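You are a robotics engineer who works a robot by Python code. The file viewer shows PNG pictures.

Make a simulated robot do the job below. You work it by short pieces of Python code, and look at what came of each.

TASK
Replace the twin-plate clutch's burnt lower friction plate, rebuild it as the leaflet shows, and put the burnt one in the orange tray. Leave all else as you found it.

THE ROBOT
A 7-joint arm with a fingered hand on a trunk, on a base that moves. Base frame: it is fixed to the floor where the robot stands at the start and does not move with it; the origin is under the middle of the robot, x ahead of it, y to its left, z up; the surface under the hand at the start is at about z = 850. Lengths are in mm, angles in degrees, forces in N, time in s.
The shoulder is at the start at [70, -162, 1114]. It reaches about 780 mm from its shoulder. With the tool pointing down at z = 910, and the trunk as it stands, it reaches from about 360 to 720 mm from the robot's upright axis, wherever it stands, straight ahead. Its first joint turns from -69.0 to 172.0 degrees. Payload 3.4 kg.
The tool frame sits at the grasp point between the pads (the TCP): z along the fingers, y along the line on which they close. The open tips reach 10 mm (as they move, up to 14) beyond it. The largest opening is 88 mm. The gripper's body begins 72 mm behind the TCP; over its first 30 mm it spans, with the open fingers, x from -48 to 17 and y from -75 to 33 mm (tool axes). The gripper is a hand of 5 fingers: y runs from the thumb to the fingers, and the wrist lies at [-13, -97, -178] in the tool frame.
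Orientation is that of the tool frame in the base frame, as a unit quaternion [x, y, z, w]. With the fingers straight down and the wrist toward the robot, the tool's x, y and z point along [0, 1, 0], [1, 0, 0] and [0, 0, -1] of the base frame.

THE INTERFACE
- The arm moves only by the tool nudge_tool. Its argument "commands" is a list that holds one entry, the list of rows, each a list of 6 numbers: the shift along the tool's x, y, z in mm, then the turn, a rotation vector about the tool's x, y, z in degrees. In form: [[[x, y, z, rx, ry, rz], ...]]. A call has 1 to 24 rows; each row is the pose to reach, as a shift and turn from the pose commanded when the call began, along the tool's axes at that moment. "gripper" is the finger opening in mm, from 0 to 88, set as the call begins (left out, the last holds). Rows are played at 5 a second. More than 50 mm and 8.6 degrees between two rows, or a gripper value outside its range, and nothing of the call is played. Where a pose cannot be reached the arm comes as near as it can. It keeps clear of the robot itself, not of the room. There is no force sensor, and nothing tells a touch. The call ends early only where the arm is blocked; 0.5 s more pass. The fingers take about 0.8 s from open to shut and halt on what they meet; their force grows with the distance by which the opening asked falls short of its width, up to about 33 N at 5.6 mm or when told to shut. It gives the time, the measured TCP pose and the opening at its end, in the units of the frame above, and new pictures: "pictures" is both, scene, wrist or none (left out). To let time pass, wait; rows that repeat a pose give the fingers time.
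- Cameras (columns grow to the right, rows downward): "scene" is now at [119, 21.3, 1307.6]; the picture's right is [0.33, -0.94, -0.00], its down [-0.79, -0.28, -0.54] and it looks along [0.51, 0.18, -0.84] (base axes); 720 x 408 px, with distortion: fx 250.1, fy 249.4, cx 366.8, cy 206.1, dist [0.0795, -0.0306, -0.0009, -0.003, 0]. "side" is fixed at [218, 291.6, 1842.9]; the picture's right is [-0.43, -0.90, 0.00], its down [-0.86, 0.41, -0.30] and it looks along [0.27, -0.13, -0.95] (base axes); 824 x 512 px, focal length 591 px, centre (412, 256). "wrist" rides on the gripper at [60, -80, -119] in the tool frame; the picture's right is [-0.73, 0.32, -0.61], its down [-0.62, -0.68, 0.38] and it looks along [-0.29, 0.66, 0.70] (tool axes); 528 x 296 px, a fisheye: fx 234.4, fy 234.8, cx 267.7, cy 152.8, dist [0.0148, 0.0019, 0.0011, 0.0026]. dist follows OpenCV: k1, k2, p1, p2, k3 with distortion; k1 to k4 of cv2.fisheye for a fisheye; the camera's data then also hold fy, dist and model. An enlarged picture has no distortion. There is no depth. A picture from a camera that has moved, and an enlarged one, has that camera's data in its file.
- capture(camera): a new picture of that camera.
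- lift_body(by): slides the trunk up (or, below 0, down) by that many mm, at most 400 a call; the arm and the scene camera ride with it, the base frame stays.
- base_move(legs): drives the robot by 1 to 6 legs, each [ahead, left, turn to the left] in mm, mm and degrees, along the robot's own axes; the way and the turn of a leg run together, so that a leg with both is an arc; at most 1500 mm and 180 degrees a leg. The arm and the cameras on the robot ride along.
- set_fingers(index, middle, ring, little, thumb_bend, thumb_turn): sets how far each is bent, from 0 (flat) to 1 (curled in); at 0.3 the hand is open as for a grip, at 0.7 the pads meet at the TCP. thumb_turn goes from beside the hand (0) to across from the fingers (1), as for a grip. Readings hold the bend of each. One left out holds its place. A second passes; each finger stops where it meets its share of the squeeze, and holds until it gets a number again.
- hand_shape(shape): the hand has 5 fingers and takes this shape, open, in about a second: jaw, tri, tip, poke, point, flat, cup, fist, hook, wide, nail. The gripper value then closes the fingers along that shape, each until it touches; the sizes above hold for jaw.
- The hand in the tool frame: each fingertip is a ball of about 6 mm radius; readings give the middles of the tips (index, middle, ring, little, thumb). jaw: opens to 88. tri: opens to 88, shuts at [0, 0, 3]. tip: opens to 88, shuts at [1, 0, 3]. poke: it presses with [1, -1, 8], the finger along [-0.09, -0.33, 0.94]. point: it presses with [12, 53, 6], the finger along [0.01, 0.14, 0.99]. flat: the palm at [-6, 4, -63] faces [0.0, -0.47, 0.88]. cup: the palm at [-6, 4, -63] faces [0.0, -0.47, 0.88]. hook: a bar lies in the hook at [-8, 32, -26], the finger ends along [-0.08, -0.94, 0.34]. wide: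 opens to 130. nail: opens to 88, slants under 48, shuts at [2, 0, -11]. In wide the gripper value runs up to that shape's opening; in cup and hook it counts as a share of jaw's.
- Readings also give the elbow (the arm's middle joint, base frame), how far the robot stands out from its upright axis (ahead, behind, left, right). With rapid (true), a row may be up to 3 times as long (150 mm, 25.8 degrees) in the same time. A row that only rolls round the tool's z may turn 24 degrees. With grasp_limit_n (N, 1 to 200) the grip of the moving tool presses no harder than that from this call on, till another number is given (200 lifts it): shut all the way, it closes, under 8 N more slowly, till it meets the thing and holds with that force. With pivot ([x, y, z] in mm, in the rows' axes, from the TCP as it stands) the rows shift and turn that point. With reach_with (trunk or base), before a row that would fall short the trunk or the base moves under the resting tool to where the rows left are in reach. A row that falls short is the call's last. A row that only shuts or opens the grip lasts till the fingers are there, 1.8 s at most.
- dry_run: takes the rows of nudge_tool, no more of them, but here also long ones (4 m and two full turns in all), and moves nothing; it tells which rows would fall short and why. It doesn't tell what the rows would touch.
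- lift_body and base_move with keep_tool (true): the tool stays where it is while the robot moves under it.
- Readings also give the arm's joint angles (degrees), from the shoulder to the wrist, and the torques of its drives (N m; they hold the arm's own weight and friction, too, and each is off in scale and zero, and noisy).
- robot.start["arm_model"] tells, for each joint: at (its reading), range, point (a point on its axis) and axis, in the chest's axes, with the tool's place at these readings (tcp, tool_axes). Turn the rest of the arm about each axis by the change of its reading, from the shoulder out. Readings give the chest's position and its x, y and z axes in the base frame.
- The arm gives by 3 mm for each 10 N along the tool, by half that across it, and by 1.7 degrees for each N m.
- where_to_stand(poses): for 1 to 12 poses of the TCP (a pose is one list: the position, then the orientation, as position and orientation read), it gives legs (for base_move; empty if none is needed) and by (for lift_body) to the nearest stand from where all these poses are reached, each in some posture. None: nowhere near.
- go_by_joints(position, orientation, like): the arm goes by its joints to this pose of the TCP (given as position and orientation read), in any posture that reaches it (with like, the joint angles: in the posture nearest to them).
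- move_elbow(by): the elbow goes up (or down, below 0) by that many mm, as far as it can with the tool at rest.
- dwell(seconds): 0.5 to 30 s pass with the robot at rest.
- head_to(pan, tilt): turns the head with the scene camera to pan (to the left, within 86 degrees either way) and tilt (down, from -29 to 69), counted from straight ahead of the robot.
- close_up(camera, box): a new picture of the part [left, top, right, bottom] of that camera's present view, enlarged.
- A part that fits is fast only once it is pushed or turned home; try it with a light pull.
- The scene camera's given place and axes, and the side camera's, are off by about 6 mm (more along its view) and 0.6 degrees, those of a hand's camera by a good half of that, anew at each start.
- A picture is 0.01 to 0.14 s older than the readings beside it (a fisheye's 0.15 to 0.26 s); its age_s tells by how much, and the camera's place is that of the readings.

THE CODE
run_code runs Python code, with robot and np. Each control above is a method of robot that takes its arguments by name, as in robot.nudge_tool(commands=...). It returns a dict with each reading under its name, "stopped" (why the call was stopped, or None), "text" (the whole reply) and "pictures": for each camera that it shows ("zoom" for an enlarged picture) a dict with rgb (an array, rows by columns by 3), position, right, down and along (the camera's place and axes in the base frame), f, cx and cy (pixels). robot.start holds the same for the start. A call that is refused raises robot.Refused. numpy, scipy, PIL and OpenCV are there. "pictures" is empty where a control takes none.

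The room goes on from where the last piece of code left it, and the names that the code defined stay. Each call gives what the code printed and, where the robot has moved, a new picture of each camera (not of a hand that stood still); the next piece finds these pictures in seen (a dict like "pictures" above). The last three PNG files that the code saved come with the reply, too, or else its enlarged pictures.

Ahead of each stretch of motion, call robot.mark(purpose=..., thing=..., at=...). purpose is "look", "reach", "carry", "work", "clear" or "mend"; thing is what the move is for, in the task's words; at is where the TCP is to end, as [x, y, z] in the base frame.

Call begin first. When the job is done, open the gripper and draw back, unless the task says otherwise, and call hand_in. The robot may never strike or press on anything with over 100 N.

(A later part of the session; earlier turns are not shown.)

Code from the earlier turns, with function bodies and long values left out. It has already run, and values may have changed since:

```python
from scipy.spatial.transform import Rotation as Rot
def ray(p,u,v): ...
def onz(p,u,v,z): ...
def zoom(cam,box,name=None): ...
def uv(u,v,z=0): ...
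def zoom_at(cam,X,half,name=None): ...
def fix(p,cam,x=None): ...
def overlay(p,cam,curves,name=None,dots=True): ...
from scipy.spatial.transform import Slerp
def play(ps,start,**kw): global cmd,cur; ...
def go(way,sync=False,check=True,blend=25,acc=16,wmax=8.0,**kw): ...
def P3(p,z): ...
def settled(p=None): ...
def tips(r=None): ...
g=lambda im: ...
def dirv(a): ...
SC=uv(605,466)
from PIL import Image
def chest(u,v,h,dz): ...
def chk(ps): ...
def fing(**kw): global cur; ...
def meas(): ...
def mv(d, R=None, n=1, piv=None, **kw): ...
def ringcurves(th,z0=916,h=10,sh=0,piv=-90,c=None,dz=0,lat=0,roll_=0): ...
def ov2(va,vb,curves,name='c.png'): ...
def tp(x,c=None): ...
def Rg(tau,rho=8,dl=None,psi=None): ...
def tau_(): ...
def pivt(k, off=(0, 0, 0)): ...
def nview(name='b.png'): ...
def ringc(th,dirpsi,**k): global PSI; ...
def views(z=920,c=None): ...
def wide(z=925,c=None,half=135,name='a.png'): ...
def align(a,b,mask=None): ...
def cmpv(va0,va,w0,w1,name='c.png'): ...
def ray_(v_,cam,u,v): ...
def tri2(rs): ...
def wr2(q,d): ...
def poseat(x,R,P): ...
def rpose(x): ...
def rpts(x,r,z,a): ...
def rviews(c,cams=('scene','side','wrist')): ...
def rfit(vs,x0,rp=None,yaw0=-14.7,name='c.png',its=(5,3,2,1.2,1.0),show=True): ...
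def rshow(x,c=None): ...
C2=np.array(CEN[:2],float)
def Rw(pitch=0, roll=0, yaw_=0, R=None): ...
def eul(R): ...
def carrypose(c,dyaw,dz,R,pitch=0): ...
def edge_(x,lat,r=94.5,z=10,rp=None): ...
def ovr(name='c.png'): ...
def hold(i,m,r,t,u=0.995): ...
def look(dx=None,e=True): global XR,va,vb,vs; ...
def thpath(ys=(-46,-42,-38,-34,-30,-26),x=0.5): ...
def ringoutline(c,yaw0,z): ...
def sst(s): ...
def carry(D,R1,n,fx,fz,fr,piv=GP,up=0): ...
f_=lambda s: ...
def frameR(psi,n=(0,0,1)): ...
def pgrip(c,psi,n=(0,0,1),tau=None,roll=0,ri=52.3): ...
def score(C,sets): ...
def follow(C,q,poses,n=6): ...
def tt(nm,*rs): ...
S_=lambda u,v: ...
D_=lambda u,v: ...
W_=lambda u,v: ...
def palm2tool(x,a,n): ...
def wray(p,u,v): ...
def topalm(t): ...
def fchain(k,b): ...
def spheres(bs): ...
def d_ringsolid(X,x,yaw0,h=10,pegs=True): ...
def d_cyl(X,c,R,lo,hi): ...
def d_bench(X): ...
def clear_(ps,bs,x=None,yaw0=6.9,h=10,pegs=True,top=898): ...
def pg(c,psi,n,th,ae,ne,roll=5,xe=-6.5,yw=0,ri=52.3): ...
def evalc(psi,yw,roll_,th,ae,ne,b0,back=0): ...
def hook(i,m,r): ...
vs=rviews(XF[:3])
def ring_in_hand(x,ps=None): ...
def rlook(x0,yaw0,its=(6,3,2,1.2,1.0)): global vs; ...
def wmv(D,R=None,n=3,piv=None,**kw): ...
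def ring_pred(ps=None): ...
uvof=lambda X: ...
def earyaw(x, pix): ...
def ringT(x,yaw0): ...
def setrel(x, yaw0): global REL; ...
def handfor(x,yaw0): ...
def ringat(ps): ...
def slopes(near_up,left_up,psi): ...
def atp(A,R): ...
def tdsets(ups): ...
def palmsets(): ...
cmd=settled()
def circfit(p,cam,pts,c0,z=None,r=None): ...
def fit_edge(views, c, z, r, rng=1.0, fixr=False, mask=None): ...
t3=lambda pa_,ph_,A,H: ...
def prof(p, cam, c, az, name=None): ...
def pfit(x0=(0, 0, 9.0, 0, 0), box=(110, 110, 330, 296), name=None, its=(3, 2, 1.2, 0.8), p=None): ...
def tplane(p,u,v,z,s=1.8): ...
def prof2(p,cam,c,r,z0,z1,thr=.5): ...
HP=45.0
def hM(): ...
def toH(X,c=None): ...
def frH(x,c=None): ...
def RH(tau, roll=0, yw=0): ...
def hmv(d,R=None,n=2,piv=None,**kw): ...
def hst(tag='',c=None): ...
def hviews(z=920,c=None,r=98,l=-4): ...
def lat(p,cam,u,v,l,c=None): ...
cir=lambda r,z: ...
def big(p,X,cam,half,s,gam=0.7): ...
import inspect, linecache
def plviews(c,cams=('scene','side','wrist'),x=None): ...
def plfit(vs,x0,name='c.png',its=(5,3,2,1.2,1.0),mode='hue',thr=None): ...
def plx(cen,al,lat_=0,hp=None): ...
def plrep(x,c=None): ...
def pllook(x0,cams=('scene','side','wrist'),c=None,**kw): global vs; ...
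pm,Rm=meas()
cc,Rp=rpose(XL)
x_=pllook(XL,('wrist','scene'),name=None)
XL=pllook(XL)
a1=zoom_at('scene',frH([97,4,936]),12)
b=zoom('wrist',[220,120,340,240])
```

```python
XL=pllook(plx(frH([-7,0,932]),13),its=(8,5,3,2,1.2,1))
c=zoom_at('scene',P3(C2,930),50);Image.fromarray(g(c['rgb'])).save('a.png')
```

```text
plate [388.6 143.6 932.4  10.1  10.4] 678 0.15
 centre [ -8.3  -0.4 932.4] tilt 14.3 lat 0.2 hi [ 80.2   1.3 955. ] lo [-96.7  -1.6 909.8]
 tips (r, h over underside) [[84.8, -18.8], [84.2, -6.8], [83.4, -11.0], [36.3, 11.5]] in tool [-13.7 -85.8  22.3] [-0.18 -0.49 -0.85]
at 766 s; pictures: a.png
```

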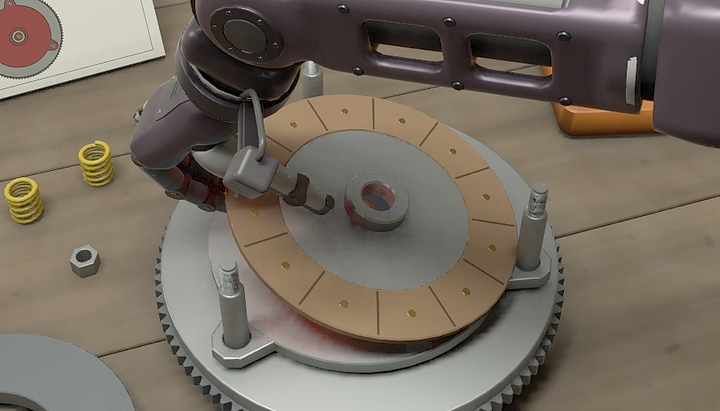

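```python
def lidpt(al,s,h,l,hinge,c=None):
    a=np.radians(al);return frH([hinge[0]+s*np.cos(a)-h*np.sin(a),l,hinge[1]+s*np.sin(a)+h*np.cos(a)],c)
def lidpath(k0,k1,piv,hinge,n,c=None,off=None,ease=True):
    # k: (alpha, s, h, left, tau, roll)
    ps=[]
    for i in range(1,n+1):
        u=i/n
        if ease: u=0.5*u+0.5*u*u*(3-2*u)
        k=np.array(k0)*(1-u)+np.array(k1)*u;R=RH(k[4],k[5]);hg=hinge(k[0]) if callable(hinge) else hinge
        ps.append((lidpt(k[0],k[1],k[2],k[3],hg,c)-R@np.array(piv)+(0 if off is None else np.array(off)*(1-u)),R))
    return ps
hgB=lambda al:(-98.2+4.8*np.sin(np.radians(al)),911.5)
PM=np.array([-7.7,-8.,-12.])
k0=(14.3,175,-9.5,8.6,15.5,10.5);k1=(38,160,-7.5,-3,25,3)
p0_=lidpath(k0,k0,PM,hgB,1)[0];off=cmd[0]-p0_[0];print(off@hM())
ps=lidpath(k0,k1,PM,hgB,12,off=off);print(chk(ps))
robot.mark(purpose='work',thing='upper friction plate (swing it up off the pin)',at=[float(x) for x in ps[-1][0]])
play(ps,cmd);t_=hst('up')
XL=pllook(plx(lidpt(38,91.3,0,0,hgB(38)),38),its=(10,6,4,2,1.2,1))
a1=zoom_at('scene',frH([25,0,995]),30);Image.fromarray(g(a1['rgb'])).save('a.png')
b=zoom('wrist',[200,100,360,260]);Image.fromarray(g(b['rgb'])).save('b.png')
```

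```text
[ 2.61 -0.99 -1.58]
ok
up t 769.7 err [ 1.2  1.5 -1.2] bend [0.75, 0.76, 0.74, 0.0, 0.0, 0.97] tq [14.88, -0.78, 5.87, -1.0, 0.18, 0.09]
   tips [[39.8, 9.0, 991.1], [39.1, -2.2, 996.4], [40.0, -16.8, 994.4], [-18.1, 8.5, 1021.3]] tool [[3.5, -0.4, -3.2], [-8.0, -3.0, -7.1], [-22.5, -1.1, -5.0], [1.5, -65.6, -6.1]]
plate [381.3 134.2 962.   26.9  24. ] 888 0.26
 centre [-20.1  -1.8 962. ] tilt 34.0 lat -2.5 hi [  55.4   -7.1 1013. ] lo [-95.6   3.  910.9]
 tips (r, h over underside) [[66.9, -8.8], [68.3, -4.5], [69.5, -7.2], [35.8, 48.5]] in tool [ -5.8 -42.2  49. ] [-0.01 -0.86 -0.52]
at 770 s; pictures: scene, wrist, side, a.png, b.png
```

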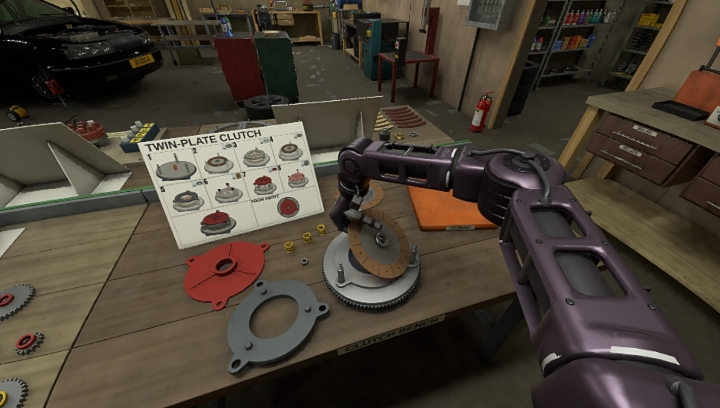

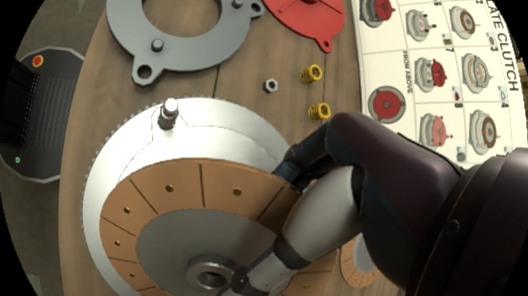

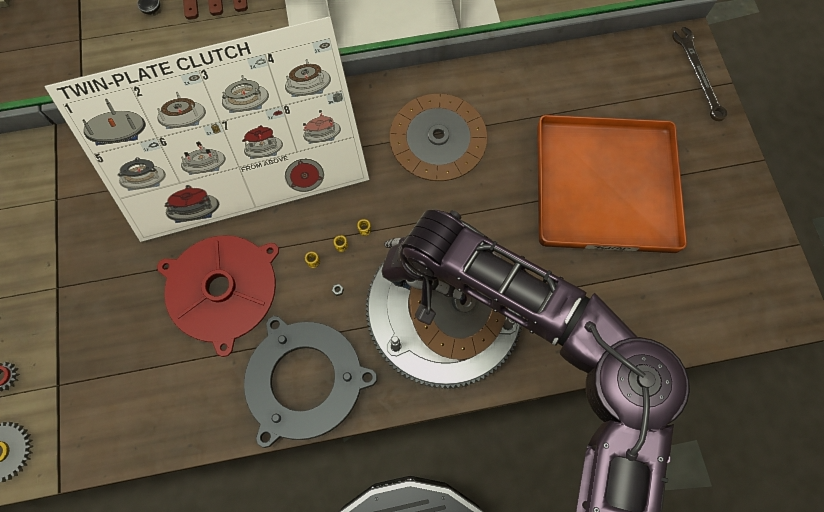

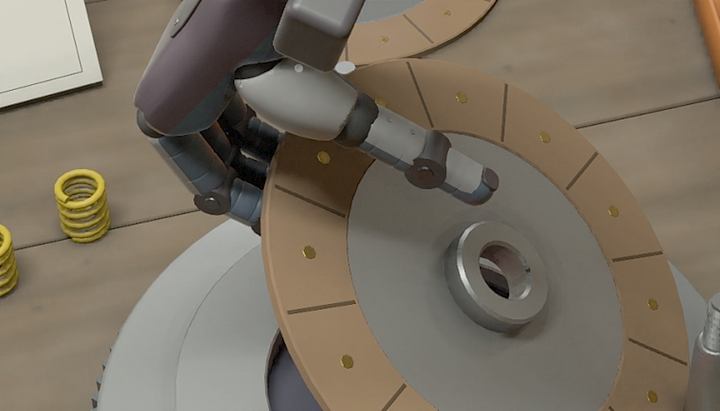

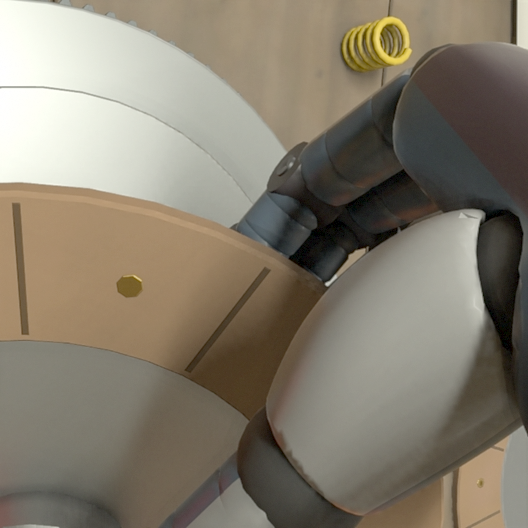

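```python
PM=np.array([-8,-3.,-7.])
k0=(34,159.5,-6,-2.2,25,3);k1=(60,148,-6,-8,24,0)
p0_=lidpath(k0,k0,PM,hgB,1)[0];off=cmd[0]-p0_[0];print(off@hM())
ps=lidpath(k0,k1,PM,hgB,10,off=off);print(chk(ps))
play(ps,cmd);t_=hst('up')
XL=pllook(plx(lidpt(60,91.3,0,0,hgB(60)),60),its=(10,6,4,2,1.2,1))
b=zoom('wrist',[200,100,360,260]);Image.fromarray(g(b['rgb'])).save('b.png')
```

```text
[-2.2  -1.45  1.76]
ok
up t 772.3 err [ 1.5  1.6 -0.3] bend [0.77, 0.78, 0.74, 0.0, 0.0, 0.97] tq [13.0, -1.53, 5.82, -1.34, 0.2, -0.15]
   tips [[-15.6, 4.9, 1037.1], [-16.3, -6.5, 1040.3], [-13.1, -20.5, 1035.2], [-70.7, 3.0, 1061.3]] tool [[3.3, -5.4, -6.7], [-8.1, -7.4, -9.3], [-22.1, -2.4, -5.9], [1.5, -65.6, -6.1]]
plate [358.8 110.7 990.8  59.9  47.4] 884 0.18
 centre [-52.6  -2.6 990.8] tilt 63.3 lat -24.4 hi [ -13.5  -11.7 1072.7] lo [-91.8   6.2 908.8]
 tips (r, h over underside) [[58.8, -10.6], [60.6, -10.9], [59.3, -18.7], [55.1, 47.9]] in tool [ -3.9 -20.2  50.8] [ 0.2  -0.98 -0.04]
at 773 s; pictures: scene, wrist, side, b.png
```

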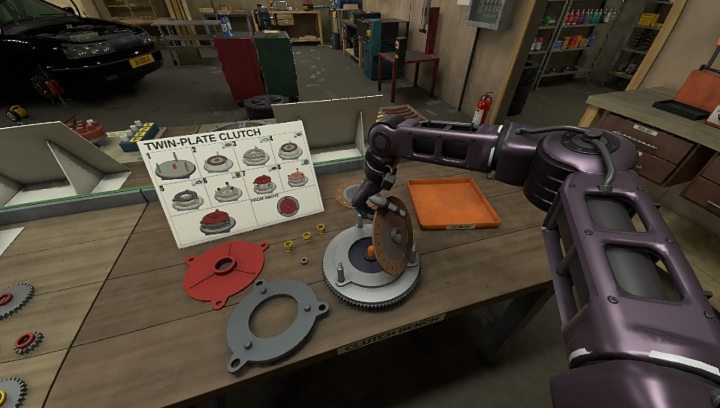

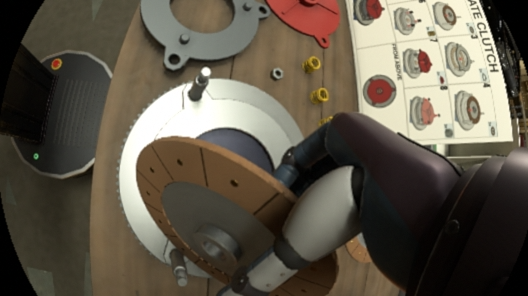

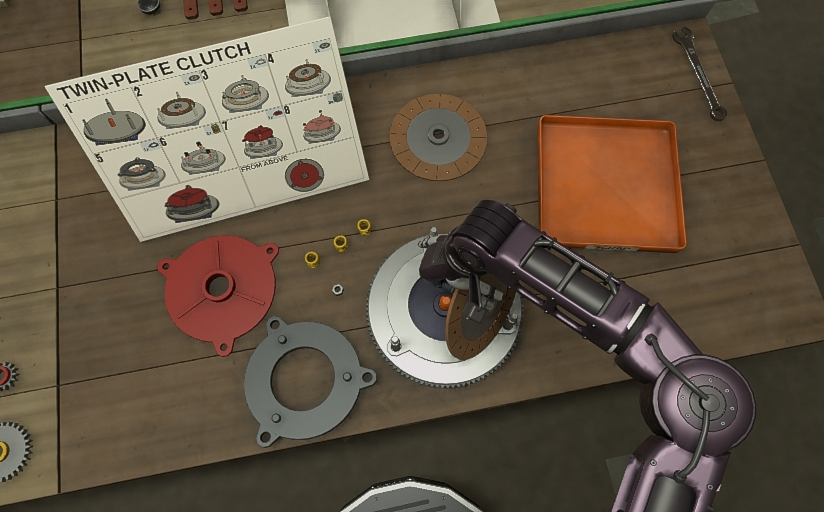

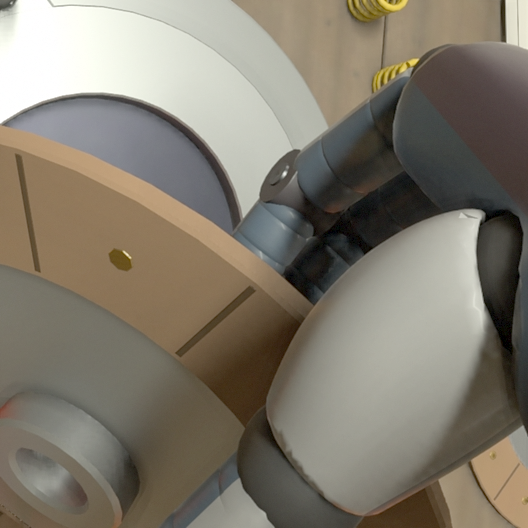

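```python
robot.mark(purpose='reach',thing='upper friction plate (pinch its faces)',at=[float(x) for x in cmd[0]])
fing(thumb_bend=0.95,thumb_turn=1.0)
cur=robot.dwell(seconds=1.0)
t_=hst('pinch')
XL=pllook(plx(lidpt(60,91.3,0,0,hgB(60)),60,-12),its=(10,6,4,2,1.2,1))
b=zoom('wrist',[200,100,360,260]);Image.fromarray(g(b['rgb'])).save('b.png')
a1=zoom_at('scene',tips()[4],22);Image.fromarray(g(a1['rgb'])).save('a.png')
```

```text
773.9 bend [0.73, 0.74, 0.74, 0.0, 0.65, 1.0] tips [[3.4, 3.5, -0.4], [-10.1, 0.7, -4.6], [-22.2, -0.7, -4.8], [2.0, -9.1, 1.0]] None
pinch t 774.9 err [ 1.   1.2 -1.1] bend [0.73, 0.74, 0.74, 0.0, 0.64, 1.0] tq [14.14, -1.53, 6.32, -0.88, 0.36, 0.31]
   tips [[-10.7, 7.3, 1028.6], [-9.9, -6.9, 1032.1], [-12.0, -21.3, 1033.5], [-22.6, 3.2, 1030.8]] tool [[6.1, 2.7, -2.0], [-8.2, 1.9, -5.4], [-22.5, -0.6, -5.8], [2.0, -9.1, 1.0]]
plate [363.8 119.3 987.   53.   39.7] 1149 0.2
 centre [-43.  -0. 987.] tilt 56.8 lat -19.3 hi [   4.9  -11.1 1063.9] lo [-90.9  10.6 910. ]
 tips (r, h over underside) [[53.2, -2.7], [56.2, -4.2], [59.6, -4.4], [47.8, 7.5]] in tool [-1.  -9.5 49.3] [ 0.19 -0.97 -0.15]
at 775 s; pictures: scene, wrist, side, b.png, a.png
```

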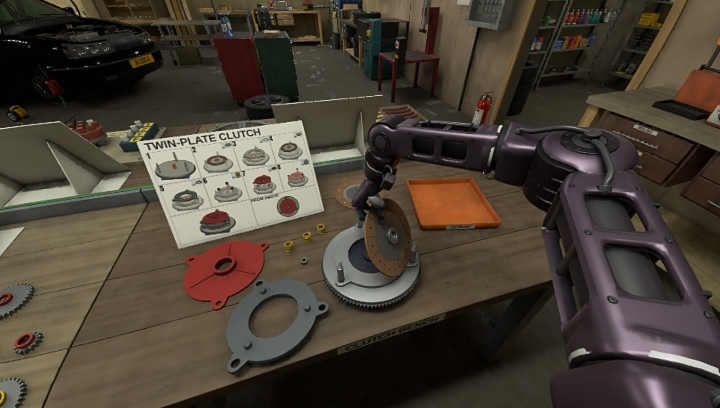

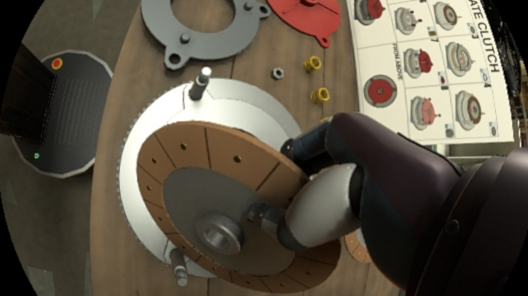

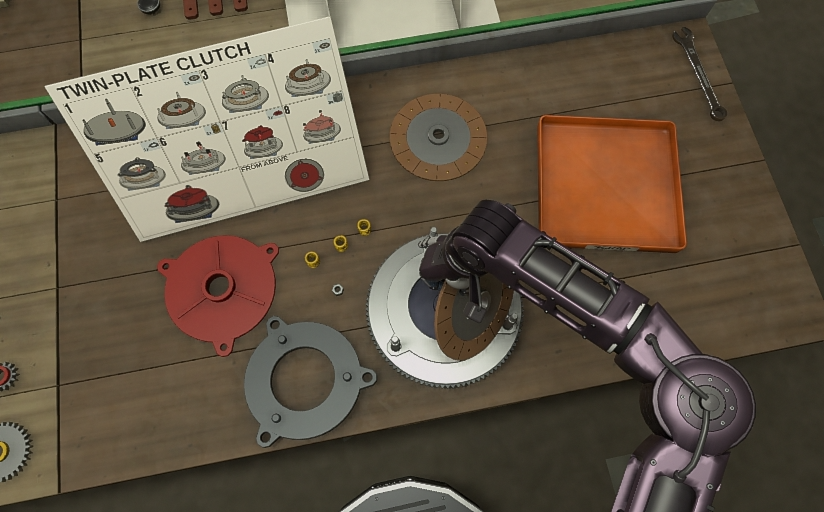

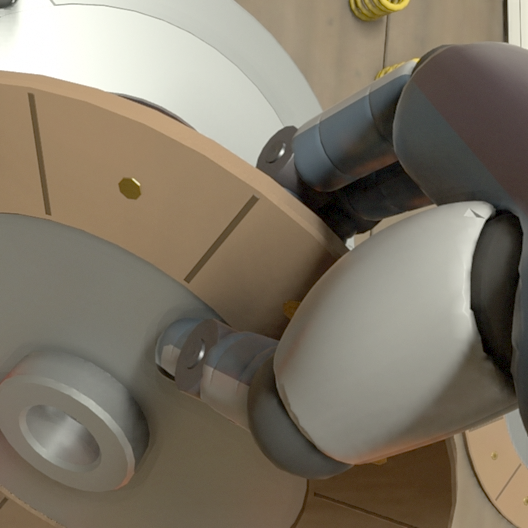

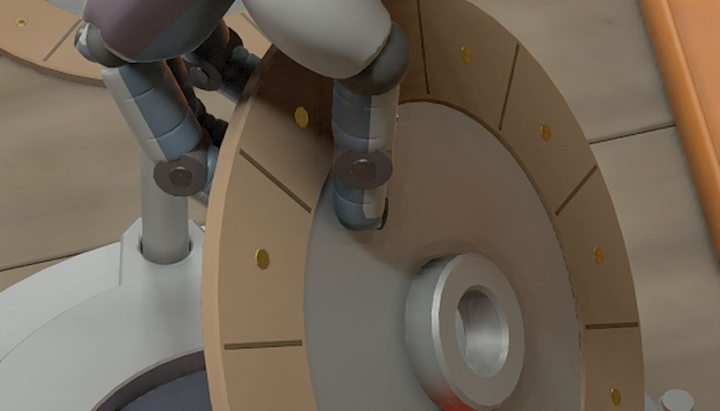

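```python
z=zoom_at('side',P3(SC,860),75);an=np.linspace(0,2*np.pi,120)
cir=lambda c,r,z:np.c_[c[0]+r*np.cos(an),c[1]+r*np.sin(an),np.full(len(an),z)]
Image.fromarray(overlay(dict(z,rgb=g(z['rgb'])),'side',[cir(SC,97,856),cir(SC,27,870.7)])).save('a.png')
z2=zoom_at('scene',P3(SC,860),50);Image.fromarray(overlay(dict(z2,rgb=g(z2['rgb'])),'scene',[cir(SC,97,856),cir(SC,27,870.7)])).save('b.png');print(SC)
```

```text
[597.83 474.54   0.  ]
at 775 s; pictures: a.png, b.png
```

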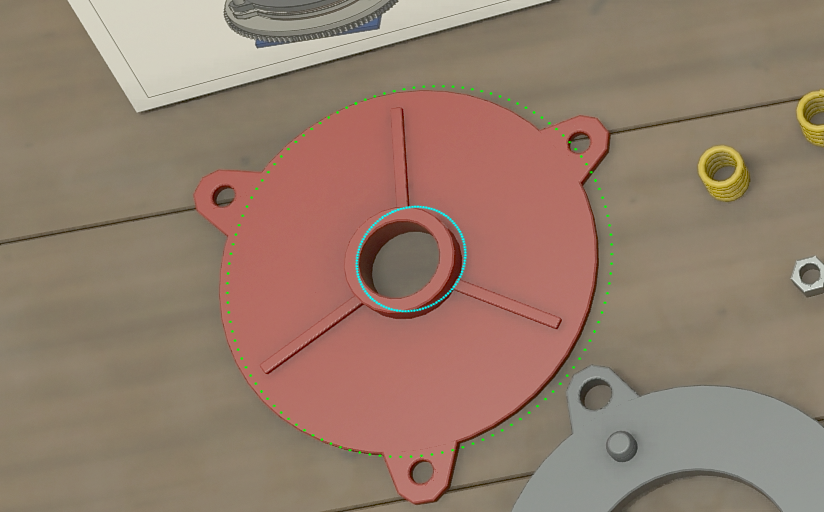

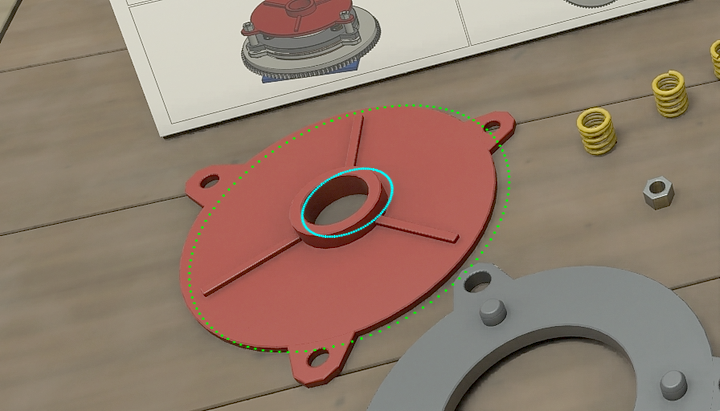

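```python
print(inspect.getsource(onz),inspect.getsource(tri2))
qs=fix(z,'side');q2=fix(z2,'scene')
def onz_(q,u,v,zz):
    o,d=ray(q,u,v);return o+d*(zz-o[2])/d[2]
Hs=np.array([onz_(qs,u,v,856) for u,v in((224,195),(579.5,141.5),(421.5,471.5))]);H2=np.array([onz_(q2,u,v,856) for u,v in((209.5,181),(492,126),(318,357.5))])
for H_ in(Hs,H2):
    c=H_.mean(0);print(c.round(1),[(np.linalg.norm(h-c).round(1),np.degrees(np.arctan2(*(h-c)[1::-1])).round(1)) for h in H_])
SC2=Hs.mean(0)[:2]
print([np.degrees(np.arctan2(*(onz_(qs,u,v,858)[:2]-SC2)[::-1])).round(0) for u,v in((397,109),(559,322),(265,369))],uvof(SC2))
HP0=HP;qn0=np.array(cur['joint angles'])
for hp in (60,75,90,105,120):
    HP=hp;pp=[(lidpt(al,s,-6,0,(-83,856),SC2),RH(ta)) for al,s,ta in((88,143,22),(60,143,24),(30,160,22),(8,172,18))]
    for (u_,v_) in((406,-194),(406,-114),(480,-114),(480,-60),(560,-114),(560,-60)):
        for dz in(100,0):
            r=follow(chest(u_,v_,-13.7,dz),qn0,[pp[0]]+pp,3);print(hp,u_,v_,dz,[x[0] for x in r],end=' | ')
        print()
HP=HP0
```

```text
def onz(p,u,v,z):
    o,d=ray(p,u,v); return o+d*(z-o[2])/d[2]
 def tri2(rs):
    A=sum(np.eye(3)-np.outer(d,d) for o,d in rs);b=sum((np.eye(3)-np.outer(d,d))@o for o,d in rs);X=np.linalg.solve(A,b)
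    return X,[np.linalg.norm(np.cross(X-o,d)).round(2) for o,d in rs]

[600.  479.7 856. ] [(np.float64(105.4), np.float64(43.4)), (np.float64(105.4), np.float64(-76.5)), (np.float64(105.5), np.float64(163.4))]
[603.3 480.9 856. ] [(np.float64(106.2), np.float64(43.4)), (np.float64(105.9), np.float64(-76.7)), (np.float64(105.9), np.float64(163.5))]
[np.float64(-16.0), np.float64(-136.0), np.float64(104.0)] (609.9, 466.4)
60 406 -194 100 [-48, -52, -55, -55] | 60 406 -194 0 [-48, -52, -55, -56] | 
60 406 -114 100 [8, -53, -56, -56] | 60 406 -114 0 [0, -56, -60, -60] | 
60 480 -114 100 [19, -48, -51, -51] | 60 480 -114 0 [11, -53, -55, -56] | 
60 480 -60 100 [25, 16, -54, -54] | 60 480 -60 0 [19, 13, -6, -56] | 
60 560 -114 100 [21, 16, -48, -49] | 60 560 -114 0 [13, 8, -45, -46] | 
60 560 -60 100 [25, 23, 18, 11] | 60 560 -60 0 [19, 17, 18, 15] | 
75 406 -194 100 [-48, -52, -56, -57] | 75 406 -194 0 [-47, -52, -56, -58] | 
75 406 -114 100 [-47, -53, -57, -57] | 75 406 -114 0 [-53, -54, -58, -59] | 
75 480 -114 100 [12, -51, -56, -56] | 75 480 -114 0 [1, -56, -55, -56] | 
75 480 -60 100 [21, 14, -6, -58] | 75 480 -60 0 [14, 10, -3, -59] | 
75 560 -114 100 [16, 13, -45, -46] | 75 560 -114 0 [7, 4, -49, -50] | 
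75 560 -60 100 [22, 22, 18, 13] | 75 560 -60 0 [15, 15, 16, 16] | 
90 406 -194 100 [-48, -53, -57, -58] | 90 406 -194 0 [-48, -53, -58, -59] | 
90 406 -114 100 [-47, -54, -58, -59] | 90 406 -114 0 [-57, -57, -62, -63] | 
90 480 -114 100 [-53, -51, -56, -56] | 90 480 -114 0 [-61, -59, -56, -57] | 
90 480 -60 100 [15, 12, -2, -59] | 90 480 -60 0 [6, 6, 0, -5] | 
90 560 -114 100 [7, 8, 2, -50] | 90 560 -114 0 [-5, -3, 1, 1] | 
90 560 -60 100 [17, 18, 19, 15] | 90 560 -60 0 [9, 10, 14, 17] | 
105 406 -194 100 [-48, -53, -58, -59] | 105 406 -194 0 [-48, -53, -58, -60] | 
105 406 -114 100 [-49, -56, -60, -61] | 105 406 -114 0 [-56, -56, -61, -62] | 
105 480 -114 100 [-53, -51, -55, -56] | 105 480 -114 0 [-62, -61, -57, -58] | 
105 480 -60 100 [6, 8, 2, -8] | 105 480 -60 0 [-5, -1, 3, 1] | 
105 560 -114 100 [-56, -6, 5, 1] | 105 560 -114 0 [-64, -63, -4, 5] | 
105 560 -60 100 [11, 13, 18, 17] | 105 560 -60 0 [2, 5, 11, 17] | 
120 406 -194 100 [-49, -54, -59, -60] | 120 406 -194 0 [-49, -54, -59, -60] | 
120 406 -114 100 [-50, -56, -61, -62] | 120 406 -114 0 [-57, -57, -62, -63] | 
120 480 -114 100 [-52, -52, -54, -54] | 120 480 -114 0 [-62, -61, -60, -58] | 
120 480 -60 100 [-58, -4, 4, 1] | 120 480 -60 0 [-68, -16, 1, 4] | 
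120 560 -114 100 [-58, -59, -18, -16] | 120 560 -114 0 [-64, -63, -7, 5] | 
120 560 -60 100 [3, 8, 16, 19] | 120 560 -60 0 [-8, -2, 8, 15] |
at 775 s; pictures: none, as the robot has not moved
```

```python
PP=np.array([0,-4.,-1.]);pm,Rm=meas();pc=toH(cmd[0]+cmd[1]@PP);hg=np.array([-91.5,10.6,911.5]);d=pc-hg;L_=np.linalg.norm(d);hd=d[:2]/np.linalg.norm(d[:2]);a0=np.degrees(np.arctan2(d[2],np.linalg.norm(d[:2])));print(pc,L_,a0)
R_=RH(22)
way=[(frH(hg+np.r_[hd*L_*np.cos(np.radians(a)),L_*np.sin(np.radians(a))])-R_@PP,R_,9,4) for a in(a0+8,a0+16,a0+23)]
way.append((frH(hg+np.r_[hd*16,L_+9])-R_@PP,R_,4))
robot.mark(purpose='carry',thing='upper friction plate',at=[float(SC2[0]),float(SC2[1])+80,866.])
ok=go(way,acc=4);t_=hst('hang')
XL=pllook(plx(frH(hg+np.r_[hd*14,100]),85,0,hp=HP-12),its=(10,6,4,2,1.2,1))
b=zoom('wrist',[200,100,360,260]);Image.fromarray(g(b['rgb'])).save('b.png')
```

```text
[ -18.2    0.  1031.6] 141.09735120459698 58.33868300628166
t 777.6 tcp [ 338.36  105.82 1058.17] yaw 44.9 tilt [-14.95 -15.04] err [ 1.24  1.36 -1.  ] (end [ 0.68  1.64 -1.47] ) gap 0.2 q [110.4, 53.1, -110.3, 93.9, 107.1, -71.2, -21.6] tq [12.6, -2.51, 6.98, -1.54, 0.23, -0.04, -0.02]
hang t 777.6 err [ 1.7  0.4 -1.2] bend [0.74, 0.75, 0.74, 0.0, 0.64, 1.0] tq [12.6, -2.51, 6.98, -1.54, 0.23, -0.04]
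   tips [[-68.0, 14.8, 1060.4], [-68.3, 1.2, 1063.5], [-69.4, -14.9, 1065.9], [-79.4, 10.7, 1060.4]] tool [[6.1, 1.5, -3.3], [-7.5, 0.1, -6.0], [-23.6, -1.9, -7.8], [2.0, -9.1, 1.0]]
plate [ 333.8   96.6 1010.6   80.3   77.7] 952 0.2
 centre [ -80.2    5.1 1010.6] tilt 82.3 lat -41.8 hi [ -68.1    3.6 1101.1] lo [-92.4   6.2 920.1]
 tips (r, h over underside) [[52.0, -4.2], [54.1, -5.2], [59.5, -5.6], [49.6, 6.5]] in tool [-3.5  8.6 47.5] [ 0.12 -0.96  0.24]
at 778 s; pictures: scene, wrist, side, b.png
```

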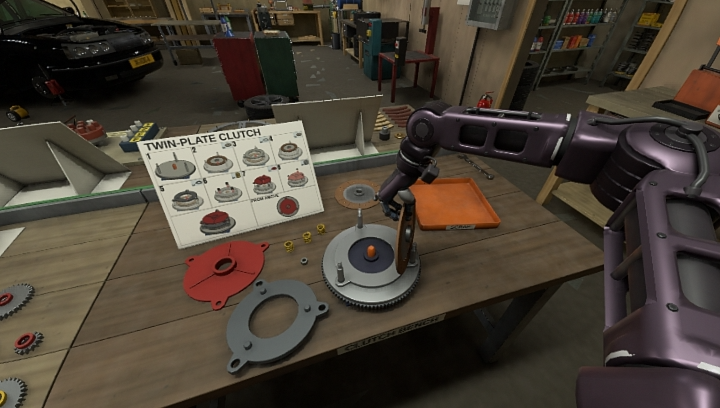

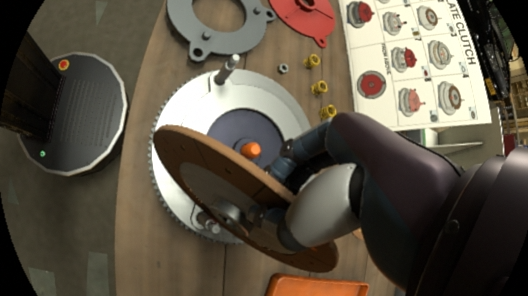

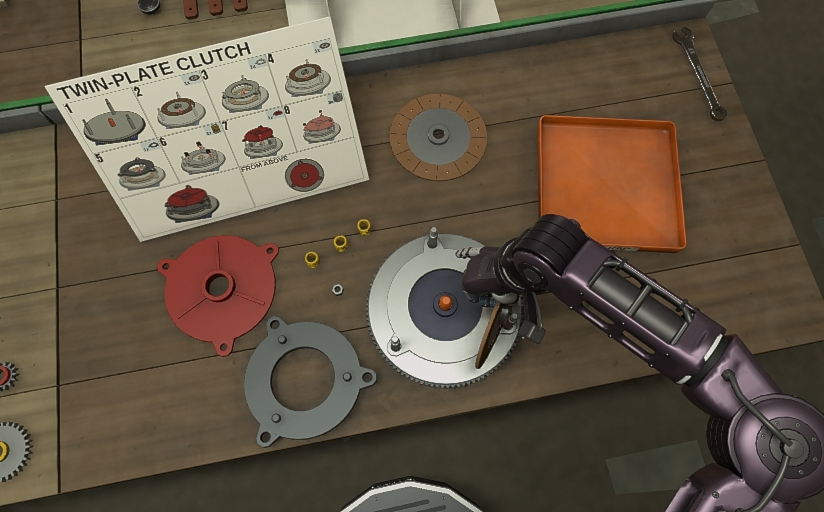

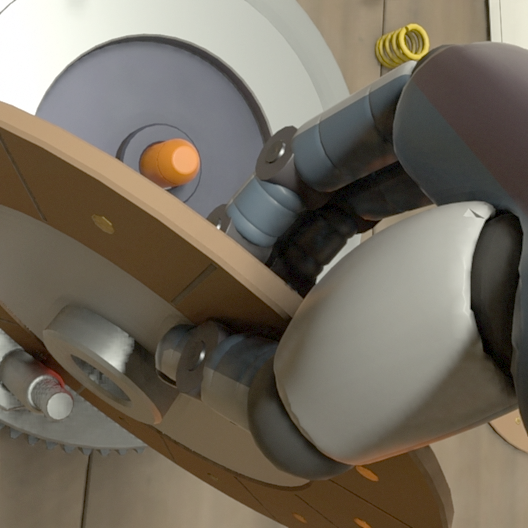

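```python
def plrel(x):
    global PREL
    pm,Rm=meas();c,R=rpose(x);PREL=((c-pm)@Rm,R[:,2]@Rm);return PREL
def plpred(ps=None):
    pm,Rm=ps or meas();n=Rm@PREL[1]
    return np.r_[pm+Rm@PREL[0],np.degrees(np.arctan2(-n[0],n[2])),np.degrees(np.arctan2(-n[1],n[2]))]
# slopes are singular for an upright plate: use a free normal instead
def rposeN(x):
    if len(x)==5: return rpose5(x)
    n=np.array(x[3:6])/np.linalg.norm(x[3:6]);ax=np.cross([0,0,1],n);s=np.linalg.norm(ax)
    return np.array(x[:3]),Rot.from_rotvec(ax/max(s,1e-9)*np.arctan2(s,n[2])).as_matrix()
if 'rpose5' not in globals(): rpose5=rpose
rpose=rposeN
def plpred(ps=None):
    pm,Rm=ps or meas();return np.r_[pm+Rm@PREL[0],50*Rm@PREL[1]]
def plrep(x,c=None):
    cc,R=rpose(x);n=R[:,2];e=np.linspace(0,2*np.pi,720);E=toH(rpts(x,91.3,0,e),c);pm,Rm=meas()
    print(' centre',toH(cc,c).round(1),'tilt %.1f dir %.1f'%(np.degrees(np.arccos(n[2])),np.degrees(np.arctan2(-n[1],-n[0]))),'hi',E[E[:,2].argmax()].round(1),'lo',E[E[:,2].argmin()].round(1))
    tp=(pm+np.array(cur['fingertips'])@Rm.T-cc)@R
    print(' tips (r, h)',[[round(float(np.hypot(*t[:2])),1),round(float(t[2]),1)] for t in tp[[0,1,2,4]]],'in tool',((cc-pm)@Rm).round(1),(R[:,2]@Rm).round(3))
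def plN(cen,al,hp=None):
    hp=HP if hp is None else hp;a=np.radians(al);return np.r_[cen,50*(-np.sin(a)*dirv(hp)+[0,0,np.cos(a)])]
print(plrel(XL))
ok=go([(cmd[0]+hM()@[14,0,30],cmd[1],12,10),(cmd[0]+hM()@[30,0,80],cmd[1],16)],acc=5)
x_=pllook(plpred(),('wrist',),name=None,its=(8,5,3,2,1));plrel(x_)
assert PREL[0][2]<53
xy=np.array(cur['robot x, y, heading']);print(xy,uvof(xy))
d=uv(555,-62)[:2]-xy[:2];h=np.radians(xy[2]);leg=[float(d@[np.cos(h),np.sin(h)]),float(d@[-np.sin(h),np.cos(h)]),0.];print(leg)
cur=robot.base_move(legs=[leg]);print(cur['stopped'],cur['robot x, y, heading'],cur['time']);cmd=settled()
XL=pllook(plpred(),its=(8,5,3,2,1),c=SC2);plrel(XL)
```

```text
(array([-3.52,  8.57, 47.52]), array([ 0.12, -0.96,  0.24]))
t 780.2 tcp [ 359.18  126.54 1137.85] yaw 45.1 tilt [-15.24 -15.2 ] err [ 0.84  0.86 -1.32] (end [ 0.16  0.72 -0.37] ) gap 0.2 q [123.8, 43.7, -118.2, 85.6, 119.7, -75.0, -24.0] tq [13.51, -3.18, 6.65, -2.15, 0.19, 0.22, 0.02]
plate [  352.7   116.5  1090.4 -1262.8  -980.4   287.5] 433 0.1
 centre [ -52.8    5.8 1090.4] tilt 79.8 dir 37.8 hi [ -36.8    4.2 1180.3] lo [ -68.9    7.9 1000.6]
 tips (r, h) [[52.9, -3.7], [55.2, -4.6], [60.8, -5.0], [50.2, 6.9]] in tool [-2.6  7.4 48.7] [ 0.12 -0.97  0.2 ]
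[-90.4 440.9 -13.6] (405.9, -193.9)
[132.98809113406395, 147.8074744575453, 0.0]
None [78.8, 559.4, -13.5] 782.5
plate [ 518.2  227.8 1092.7  -58.7  -45.8   13.6] 1117 0.19
 centre [-235.9 -120.3 1092.7] tilt 79.7 dir 38.0 hi [-219.7 -122.2 1182.5] lo [-252.2 -118.  1002.8]
 tips (r, h) [[52.0, -4.0], [54.4, -4.8], [60.0, -5.1], [49.3, 6.7]] in tool [-2.4  6.9 47.9] [ 0.12 -0.97  0.2 ]
at 783 s; pictures: scene, wrist, side
```

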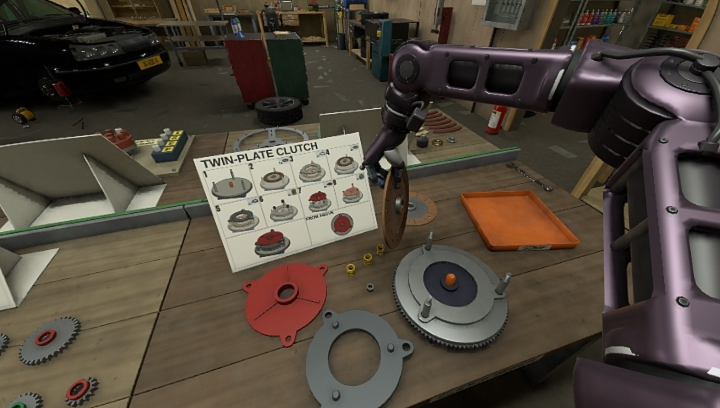

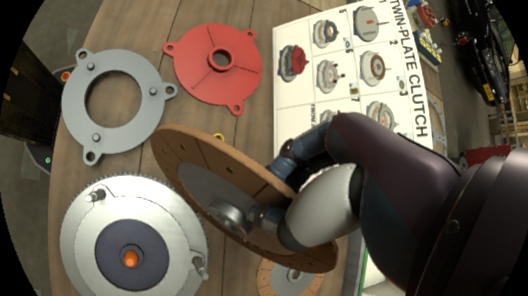

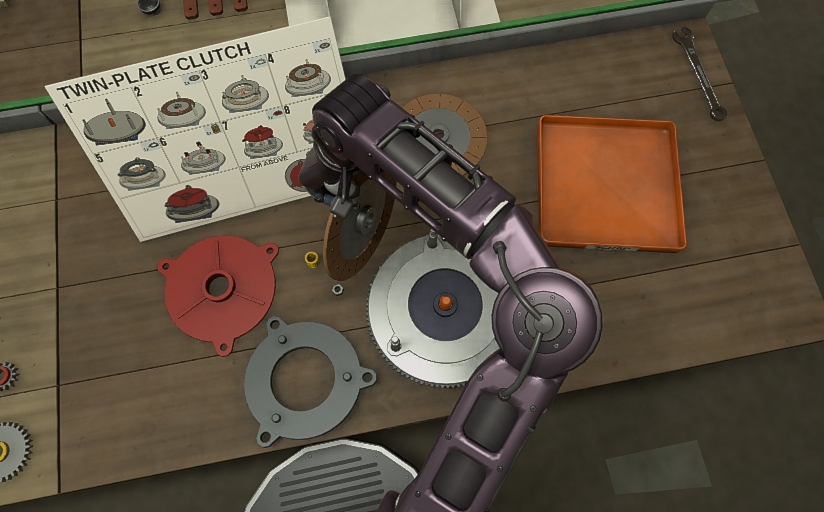

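```python
HP=75.0
def hang_pose(low,R):
    # tool position that puts the hanging plate's lowest underside point at low
    x=plpred((np.zeros(3),R));E=rpts(x,91.3,0,np.linspace(0,2*np.pi,720));return low-E[E[:,2].argmin()]
R_=RH(23,0,7);P_=hang_pose(frH([-84.5,0,866],SC2),R_)
robot.mark(purpose='carry',thing='upper friction plate',at=[float(x) for x in frH([88,0,862],SC2)])
ok=go([(P_+[0,-15,55],R_,28,45),(P_,R_,12)],acc=5)
XL=pllook(plpred(),its=(8,5,3,2,1),c=SC2);plrel(XL);t_=hst('hover',SC2)
```

```text
t 786.2 tcp [ 583.75  426.65 1002.1 ] yaw 82.3 tilt [ -3.27 -22.16] err [ 1.5  -1.13 -0.25] (end [-1.15 -1.78 -0.84] ) gap 0.2 q [102.0, 15.7, -112.2, 77.0, 115.6, -64.1, -42.5] tq [16.85, 0.17, 6.62, -1.7, 0.35, 0.09, -0.01]
plate [  583.4   414.4   955.7 -1407.1 -5185.4  1139.3] 705 0.23
 centre [-67.3  -0.8 955.7] tilt 78.0 dir 74.8 hi [ -48.4   -1.2 1045. ] lo [-86.2  -0.8 866.3]
 tips (r, h) [[51.3, -2.7], [53.6, -3.6], [59.2, -4.0], [48.5, 7.9]] in tool [-2.7  7.4 47. ] [ 0.12 -0.97  0.19]
hover t 786.2 err [-1.4 -0.5 -0.5] bend [0.74, 0.75, 0.74, 0.0, 0.64, 1.0] tq [16.85, 0.17, 6.62, -1.7, 0.35, 0.09]
   tips [[-54.2, 9.6, 1004.3], [-52.7, -4.0, 1007.3], [-51.8, -20.1, 1009.6], [-65.0, 4.1, 1004.5]] tool [[6.1, 1.5, -3.3], [-7.5, 0.1, -6.0], [-23.6, -1.9, -7.8], [2.0, -9.1, 1.0]]
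at 786 s; pictures: scene, wrist, side
```

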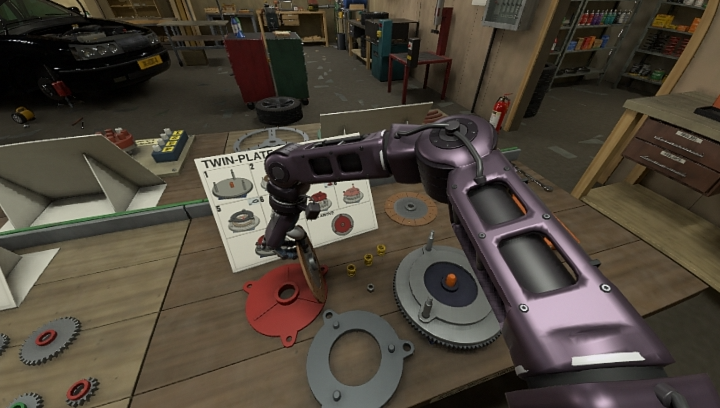

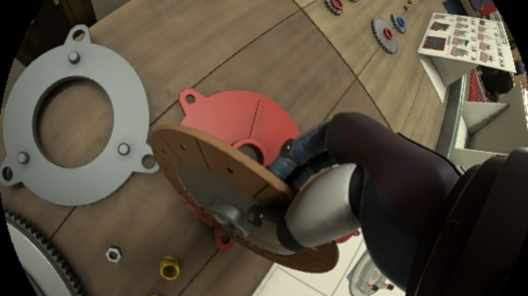

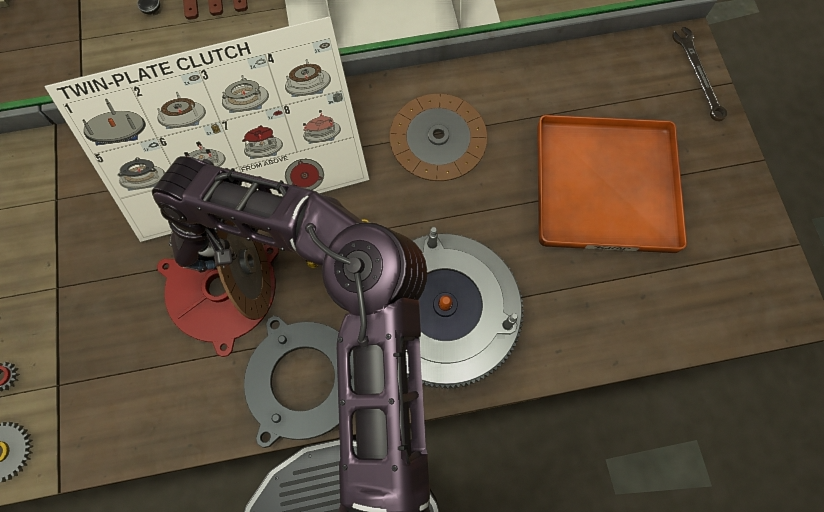

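```python
def arc_pinch(hg,a1,R1,c,press=2.0,step=9,l1=None,n_=4):
    # from the present pinch point, about the low edge hg (radial,left,z), to the slope a1
    pc=toH(cmd[0]+cmd[1]@PP,c);d=pc-np.array(hg);L_=np.hypot(d[0],d[2]);a0=np.degrees(np.arctan2(d[2],d[0]));sl=Slerp([0,1],Rot.from_matrix(np.array([cmd[1],R1])));way=[]
    for u in np.linspace(0,1,n_+1)[1:]:
        a=np.radians(a0+(a1-a0)*u);R=sl(u).as_matrix();l=pc[1] if l1 is None else pc[1]+(l1-pc[1])*u
        way.append((frH([hg[0]+L_*np.cos(a),l,hg[2]+L_*np.sin(a)],c)-R@PP,R,step,5))
    return way
ok=go([(cmd[0]+hM()@[1.5,0.5,-12],cmd[1],5)],acc=4)
ok=go(arc_pinch((-84.5,0,854.3),50,RH(24,0,4),SC2,step=12,l1=5),acc=5)
XL=pllook(plN(lidpt(50,91.3,0,0,(-84.5,856),SC2),50),its=(8,5,3,2,1),c=SC2);t_=hst('lean',SC2)
lo=toH(rpts(XL,91.3,0,np.linspace(0,6.28,360)),SC2);lo=lo[lo[:,2].argmin()]
assert abs(lo[0]+84.5)<7 and lo[2]<859
fing(thumb_bend=0.0,thumb_turn=1.0)
XL=pllook(XL,its=(8,5,3,2,1),c=SC2);t_=hst('open',SC2)
```

```text
t 787.3 tcp [582.49 431.62 993.51] yaw 82.1 tilt [ -3.02 -22.18] err [0.33 2.26 3.17] (end [-0.56  1.74  3.66] ) gap 0.2 q [101.9, 14.7, -114.1, 76.6, 116.5, -62.3, -42.7] tq [12.35, -0.13, 3.38, -1.97, -0.25, -0.04, -0.06]
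t 789.1 tcp [596.69 491.23 960.22] yaw 79.3 tilt [ -4.65 -23.02] err [-0.75  0.95  0.2 ] (end [-1.25  0.43 -0.13] ) gap 0.2 q [96.8, 3.3, -114.8, 66.8, 115.0, -60.5, -37.3] tq [15.03, -0.53, 5.33, -1.98, 0.36, 0.16, -0.04]
plate [589.8 456.4 926.4  -9.7 -18.9  20.4] 740 0.16
 centre [-25.1   3.9 926.4] tilt 46.1 dir 62.7 hi [ 36.7  -9.8 992.2] lo [-87.   17.1 860.6]
 tips (r, h) [[51.9, -3.4], [52.7, -3.8], [56.9, -5.2], [47.0, 6.4]] in tool [ -0.1 -18.3  45.1] [ 0.21 -0.91 -0.35]
lean t 789.1 err [0.4 1.1 0. ] bend [0.72, 0.73, 0.73, 0.0, 0.64, 1.0] tq [15.03, -0.53, 5.33, -1.98, 0.36, 0.16]
   tips [[14.1, 13.5, 959.2], [13.9, -1.3, 961.7], [14.5, -14.5, 963.2], [3.7, 8.1, 963.8]] tool [[6.8, 4.6, -1.1], [-7.9, 2.4, -2.9], [-21.1, 1.4, -4.2], [2.2, -7.2, -0.9]]
Traceback (most recent call last):
  File "code321", line 12, in <module>
    assert abs(lo[0]+84.5)<7 and lo[2]<859
           ^^^^^^^^^^^^^^^^^^^^^^^^^^^^^^^
AssertionError
at 789 s; pictures: scene, wrist, side
```

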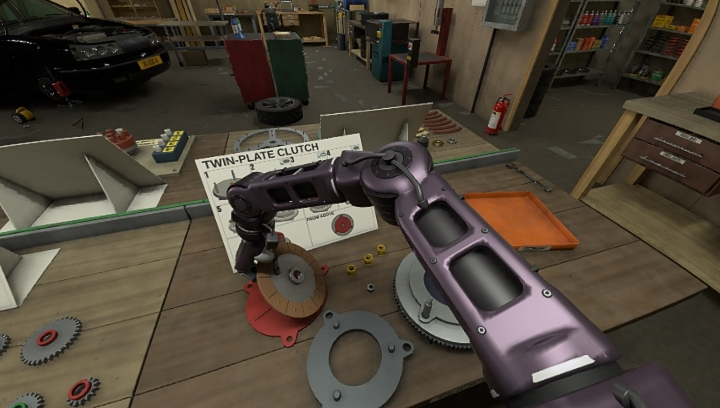

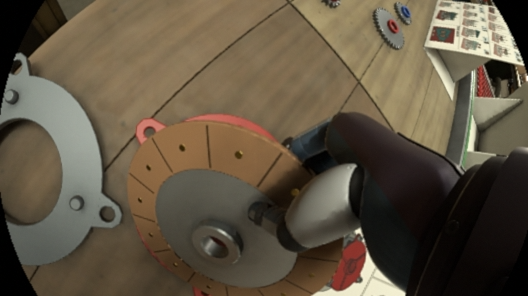

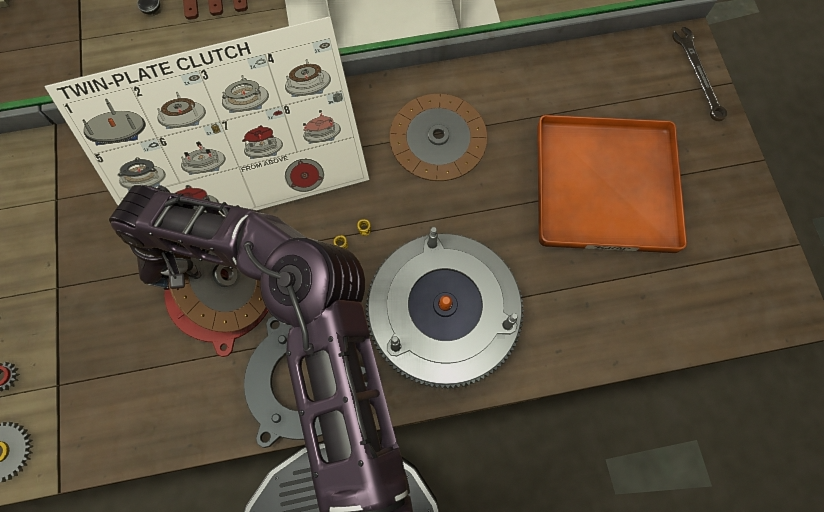

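```python
fing(thumb_bend=0.0,thumb_turn=1.0)
XL=pllook(XL,its=(8,5,3,2,1),c=SC2);t_=hst('open',SC2)
for k in range(3):
    x_,n_,e_=plfit(vs[k:k+1],XL,name=None);print(vs[k][0],n_,round(e_,2));plrep(x_,SC2)
```

```text
790.9 bend [0.72, 0.77, 0.74, 0.0, 0.0, 1.0] tips [[6.6, 4.7, -1.1], [-7.9, -5.1, -8.2], [-23.0, -1.5, -6.0], [2.1, -64.4, -5.7]] None
plate [   591.2    458.8    925.6 -35923.5 -51902.3  52804.4] 75 0.32
 centre [-22.4   3.2 925.6] tilt 50.1 dir 55.3 hi [ 32.6 -16.9 995.6] lo [-77.6  22.9 855.6]
 tips (r, h) [[49.8, -2.9], [53.7, 3.6], [56.5, -5.0], [36.2, 59.5]] in tool [ -0.1 -15.6  44. ] [ 0.31 -0.9  -0.3 ]
open t 790.9 err [ 0.2  0.5 -0.8] bend [0.72, 0.77, 0.74, 0.0, 0.0, 1.0] tq [13.77, 0.31, 4.78, -1.47, 0.13, 0.16]
   tips [[14.1, 12.6, 958.3], [9.1, -2.3, 968.9], [12.6, -17.1, 965.4], [-46.6, 3.7, 990.9]] tool [[6.6, 4.7, -1.1], [-7.9, -5.1, -8.2], [-23.0, -1.5, -6.0], [2.1, -64.4, -5.7]]
scene 35 0.16
 centre [-21.4  -2.9 918.4] tilt 50.8 dir 54.3 hi [ 32.4 -23.6 989.2] lo [-75.4  17.4 847.6]
 tips (r, h) [[55.5, 3.8], [58.2, 9.9], [59.7, 1.1], [40.0, 65.9]] in tool [ -6.3 -12.2  50.3] [ 0.33 -0.9  -0.29]
side 35 0.08
 centre [ 187.5 -174.9 -134.3] tilt 117.9 dir 154.0 hi [ 179.6 -216.8  -53.6] lo [ 195.7 -133.  -215. ]
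 tips (r, h) [[918.7, -644.2], [935.3, -635.3], [937.3, -621.4], [970.2, -641.4]] in tool [-191.7  598.6  930. ] [-0.85 -0.02  0.52]
wrist 59 0.31
 centre [-18.8   2.8 911.3] tilt 42.4 dir 55.4 hi [ 44.9 -19.6 972.8] lo [-82.3  25.6 849.8]
 tips (r, h) [[56.0, 16.1], [59.7, 23.7], [63.8, 15.6], [35.1, 76.7]] in tool [-0.7 -6.5 55.6] [ 0.27 -0.87 -0.42]
at 791 s; pictures: scene, wrist, side
```

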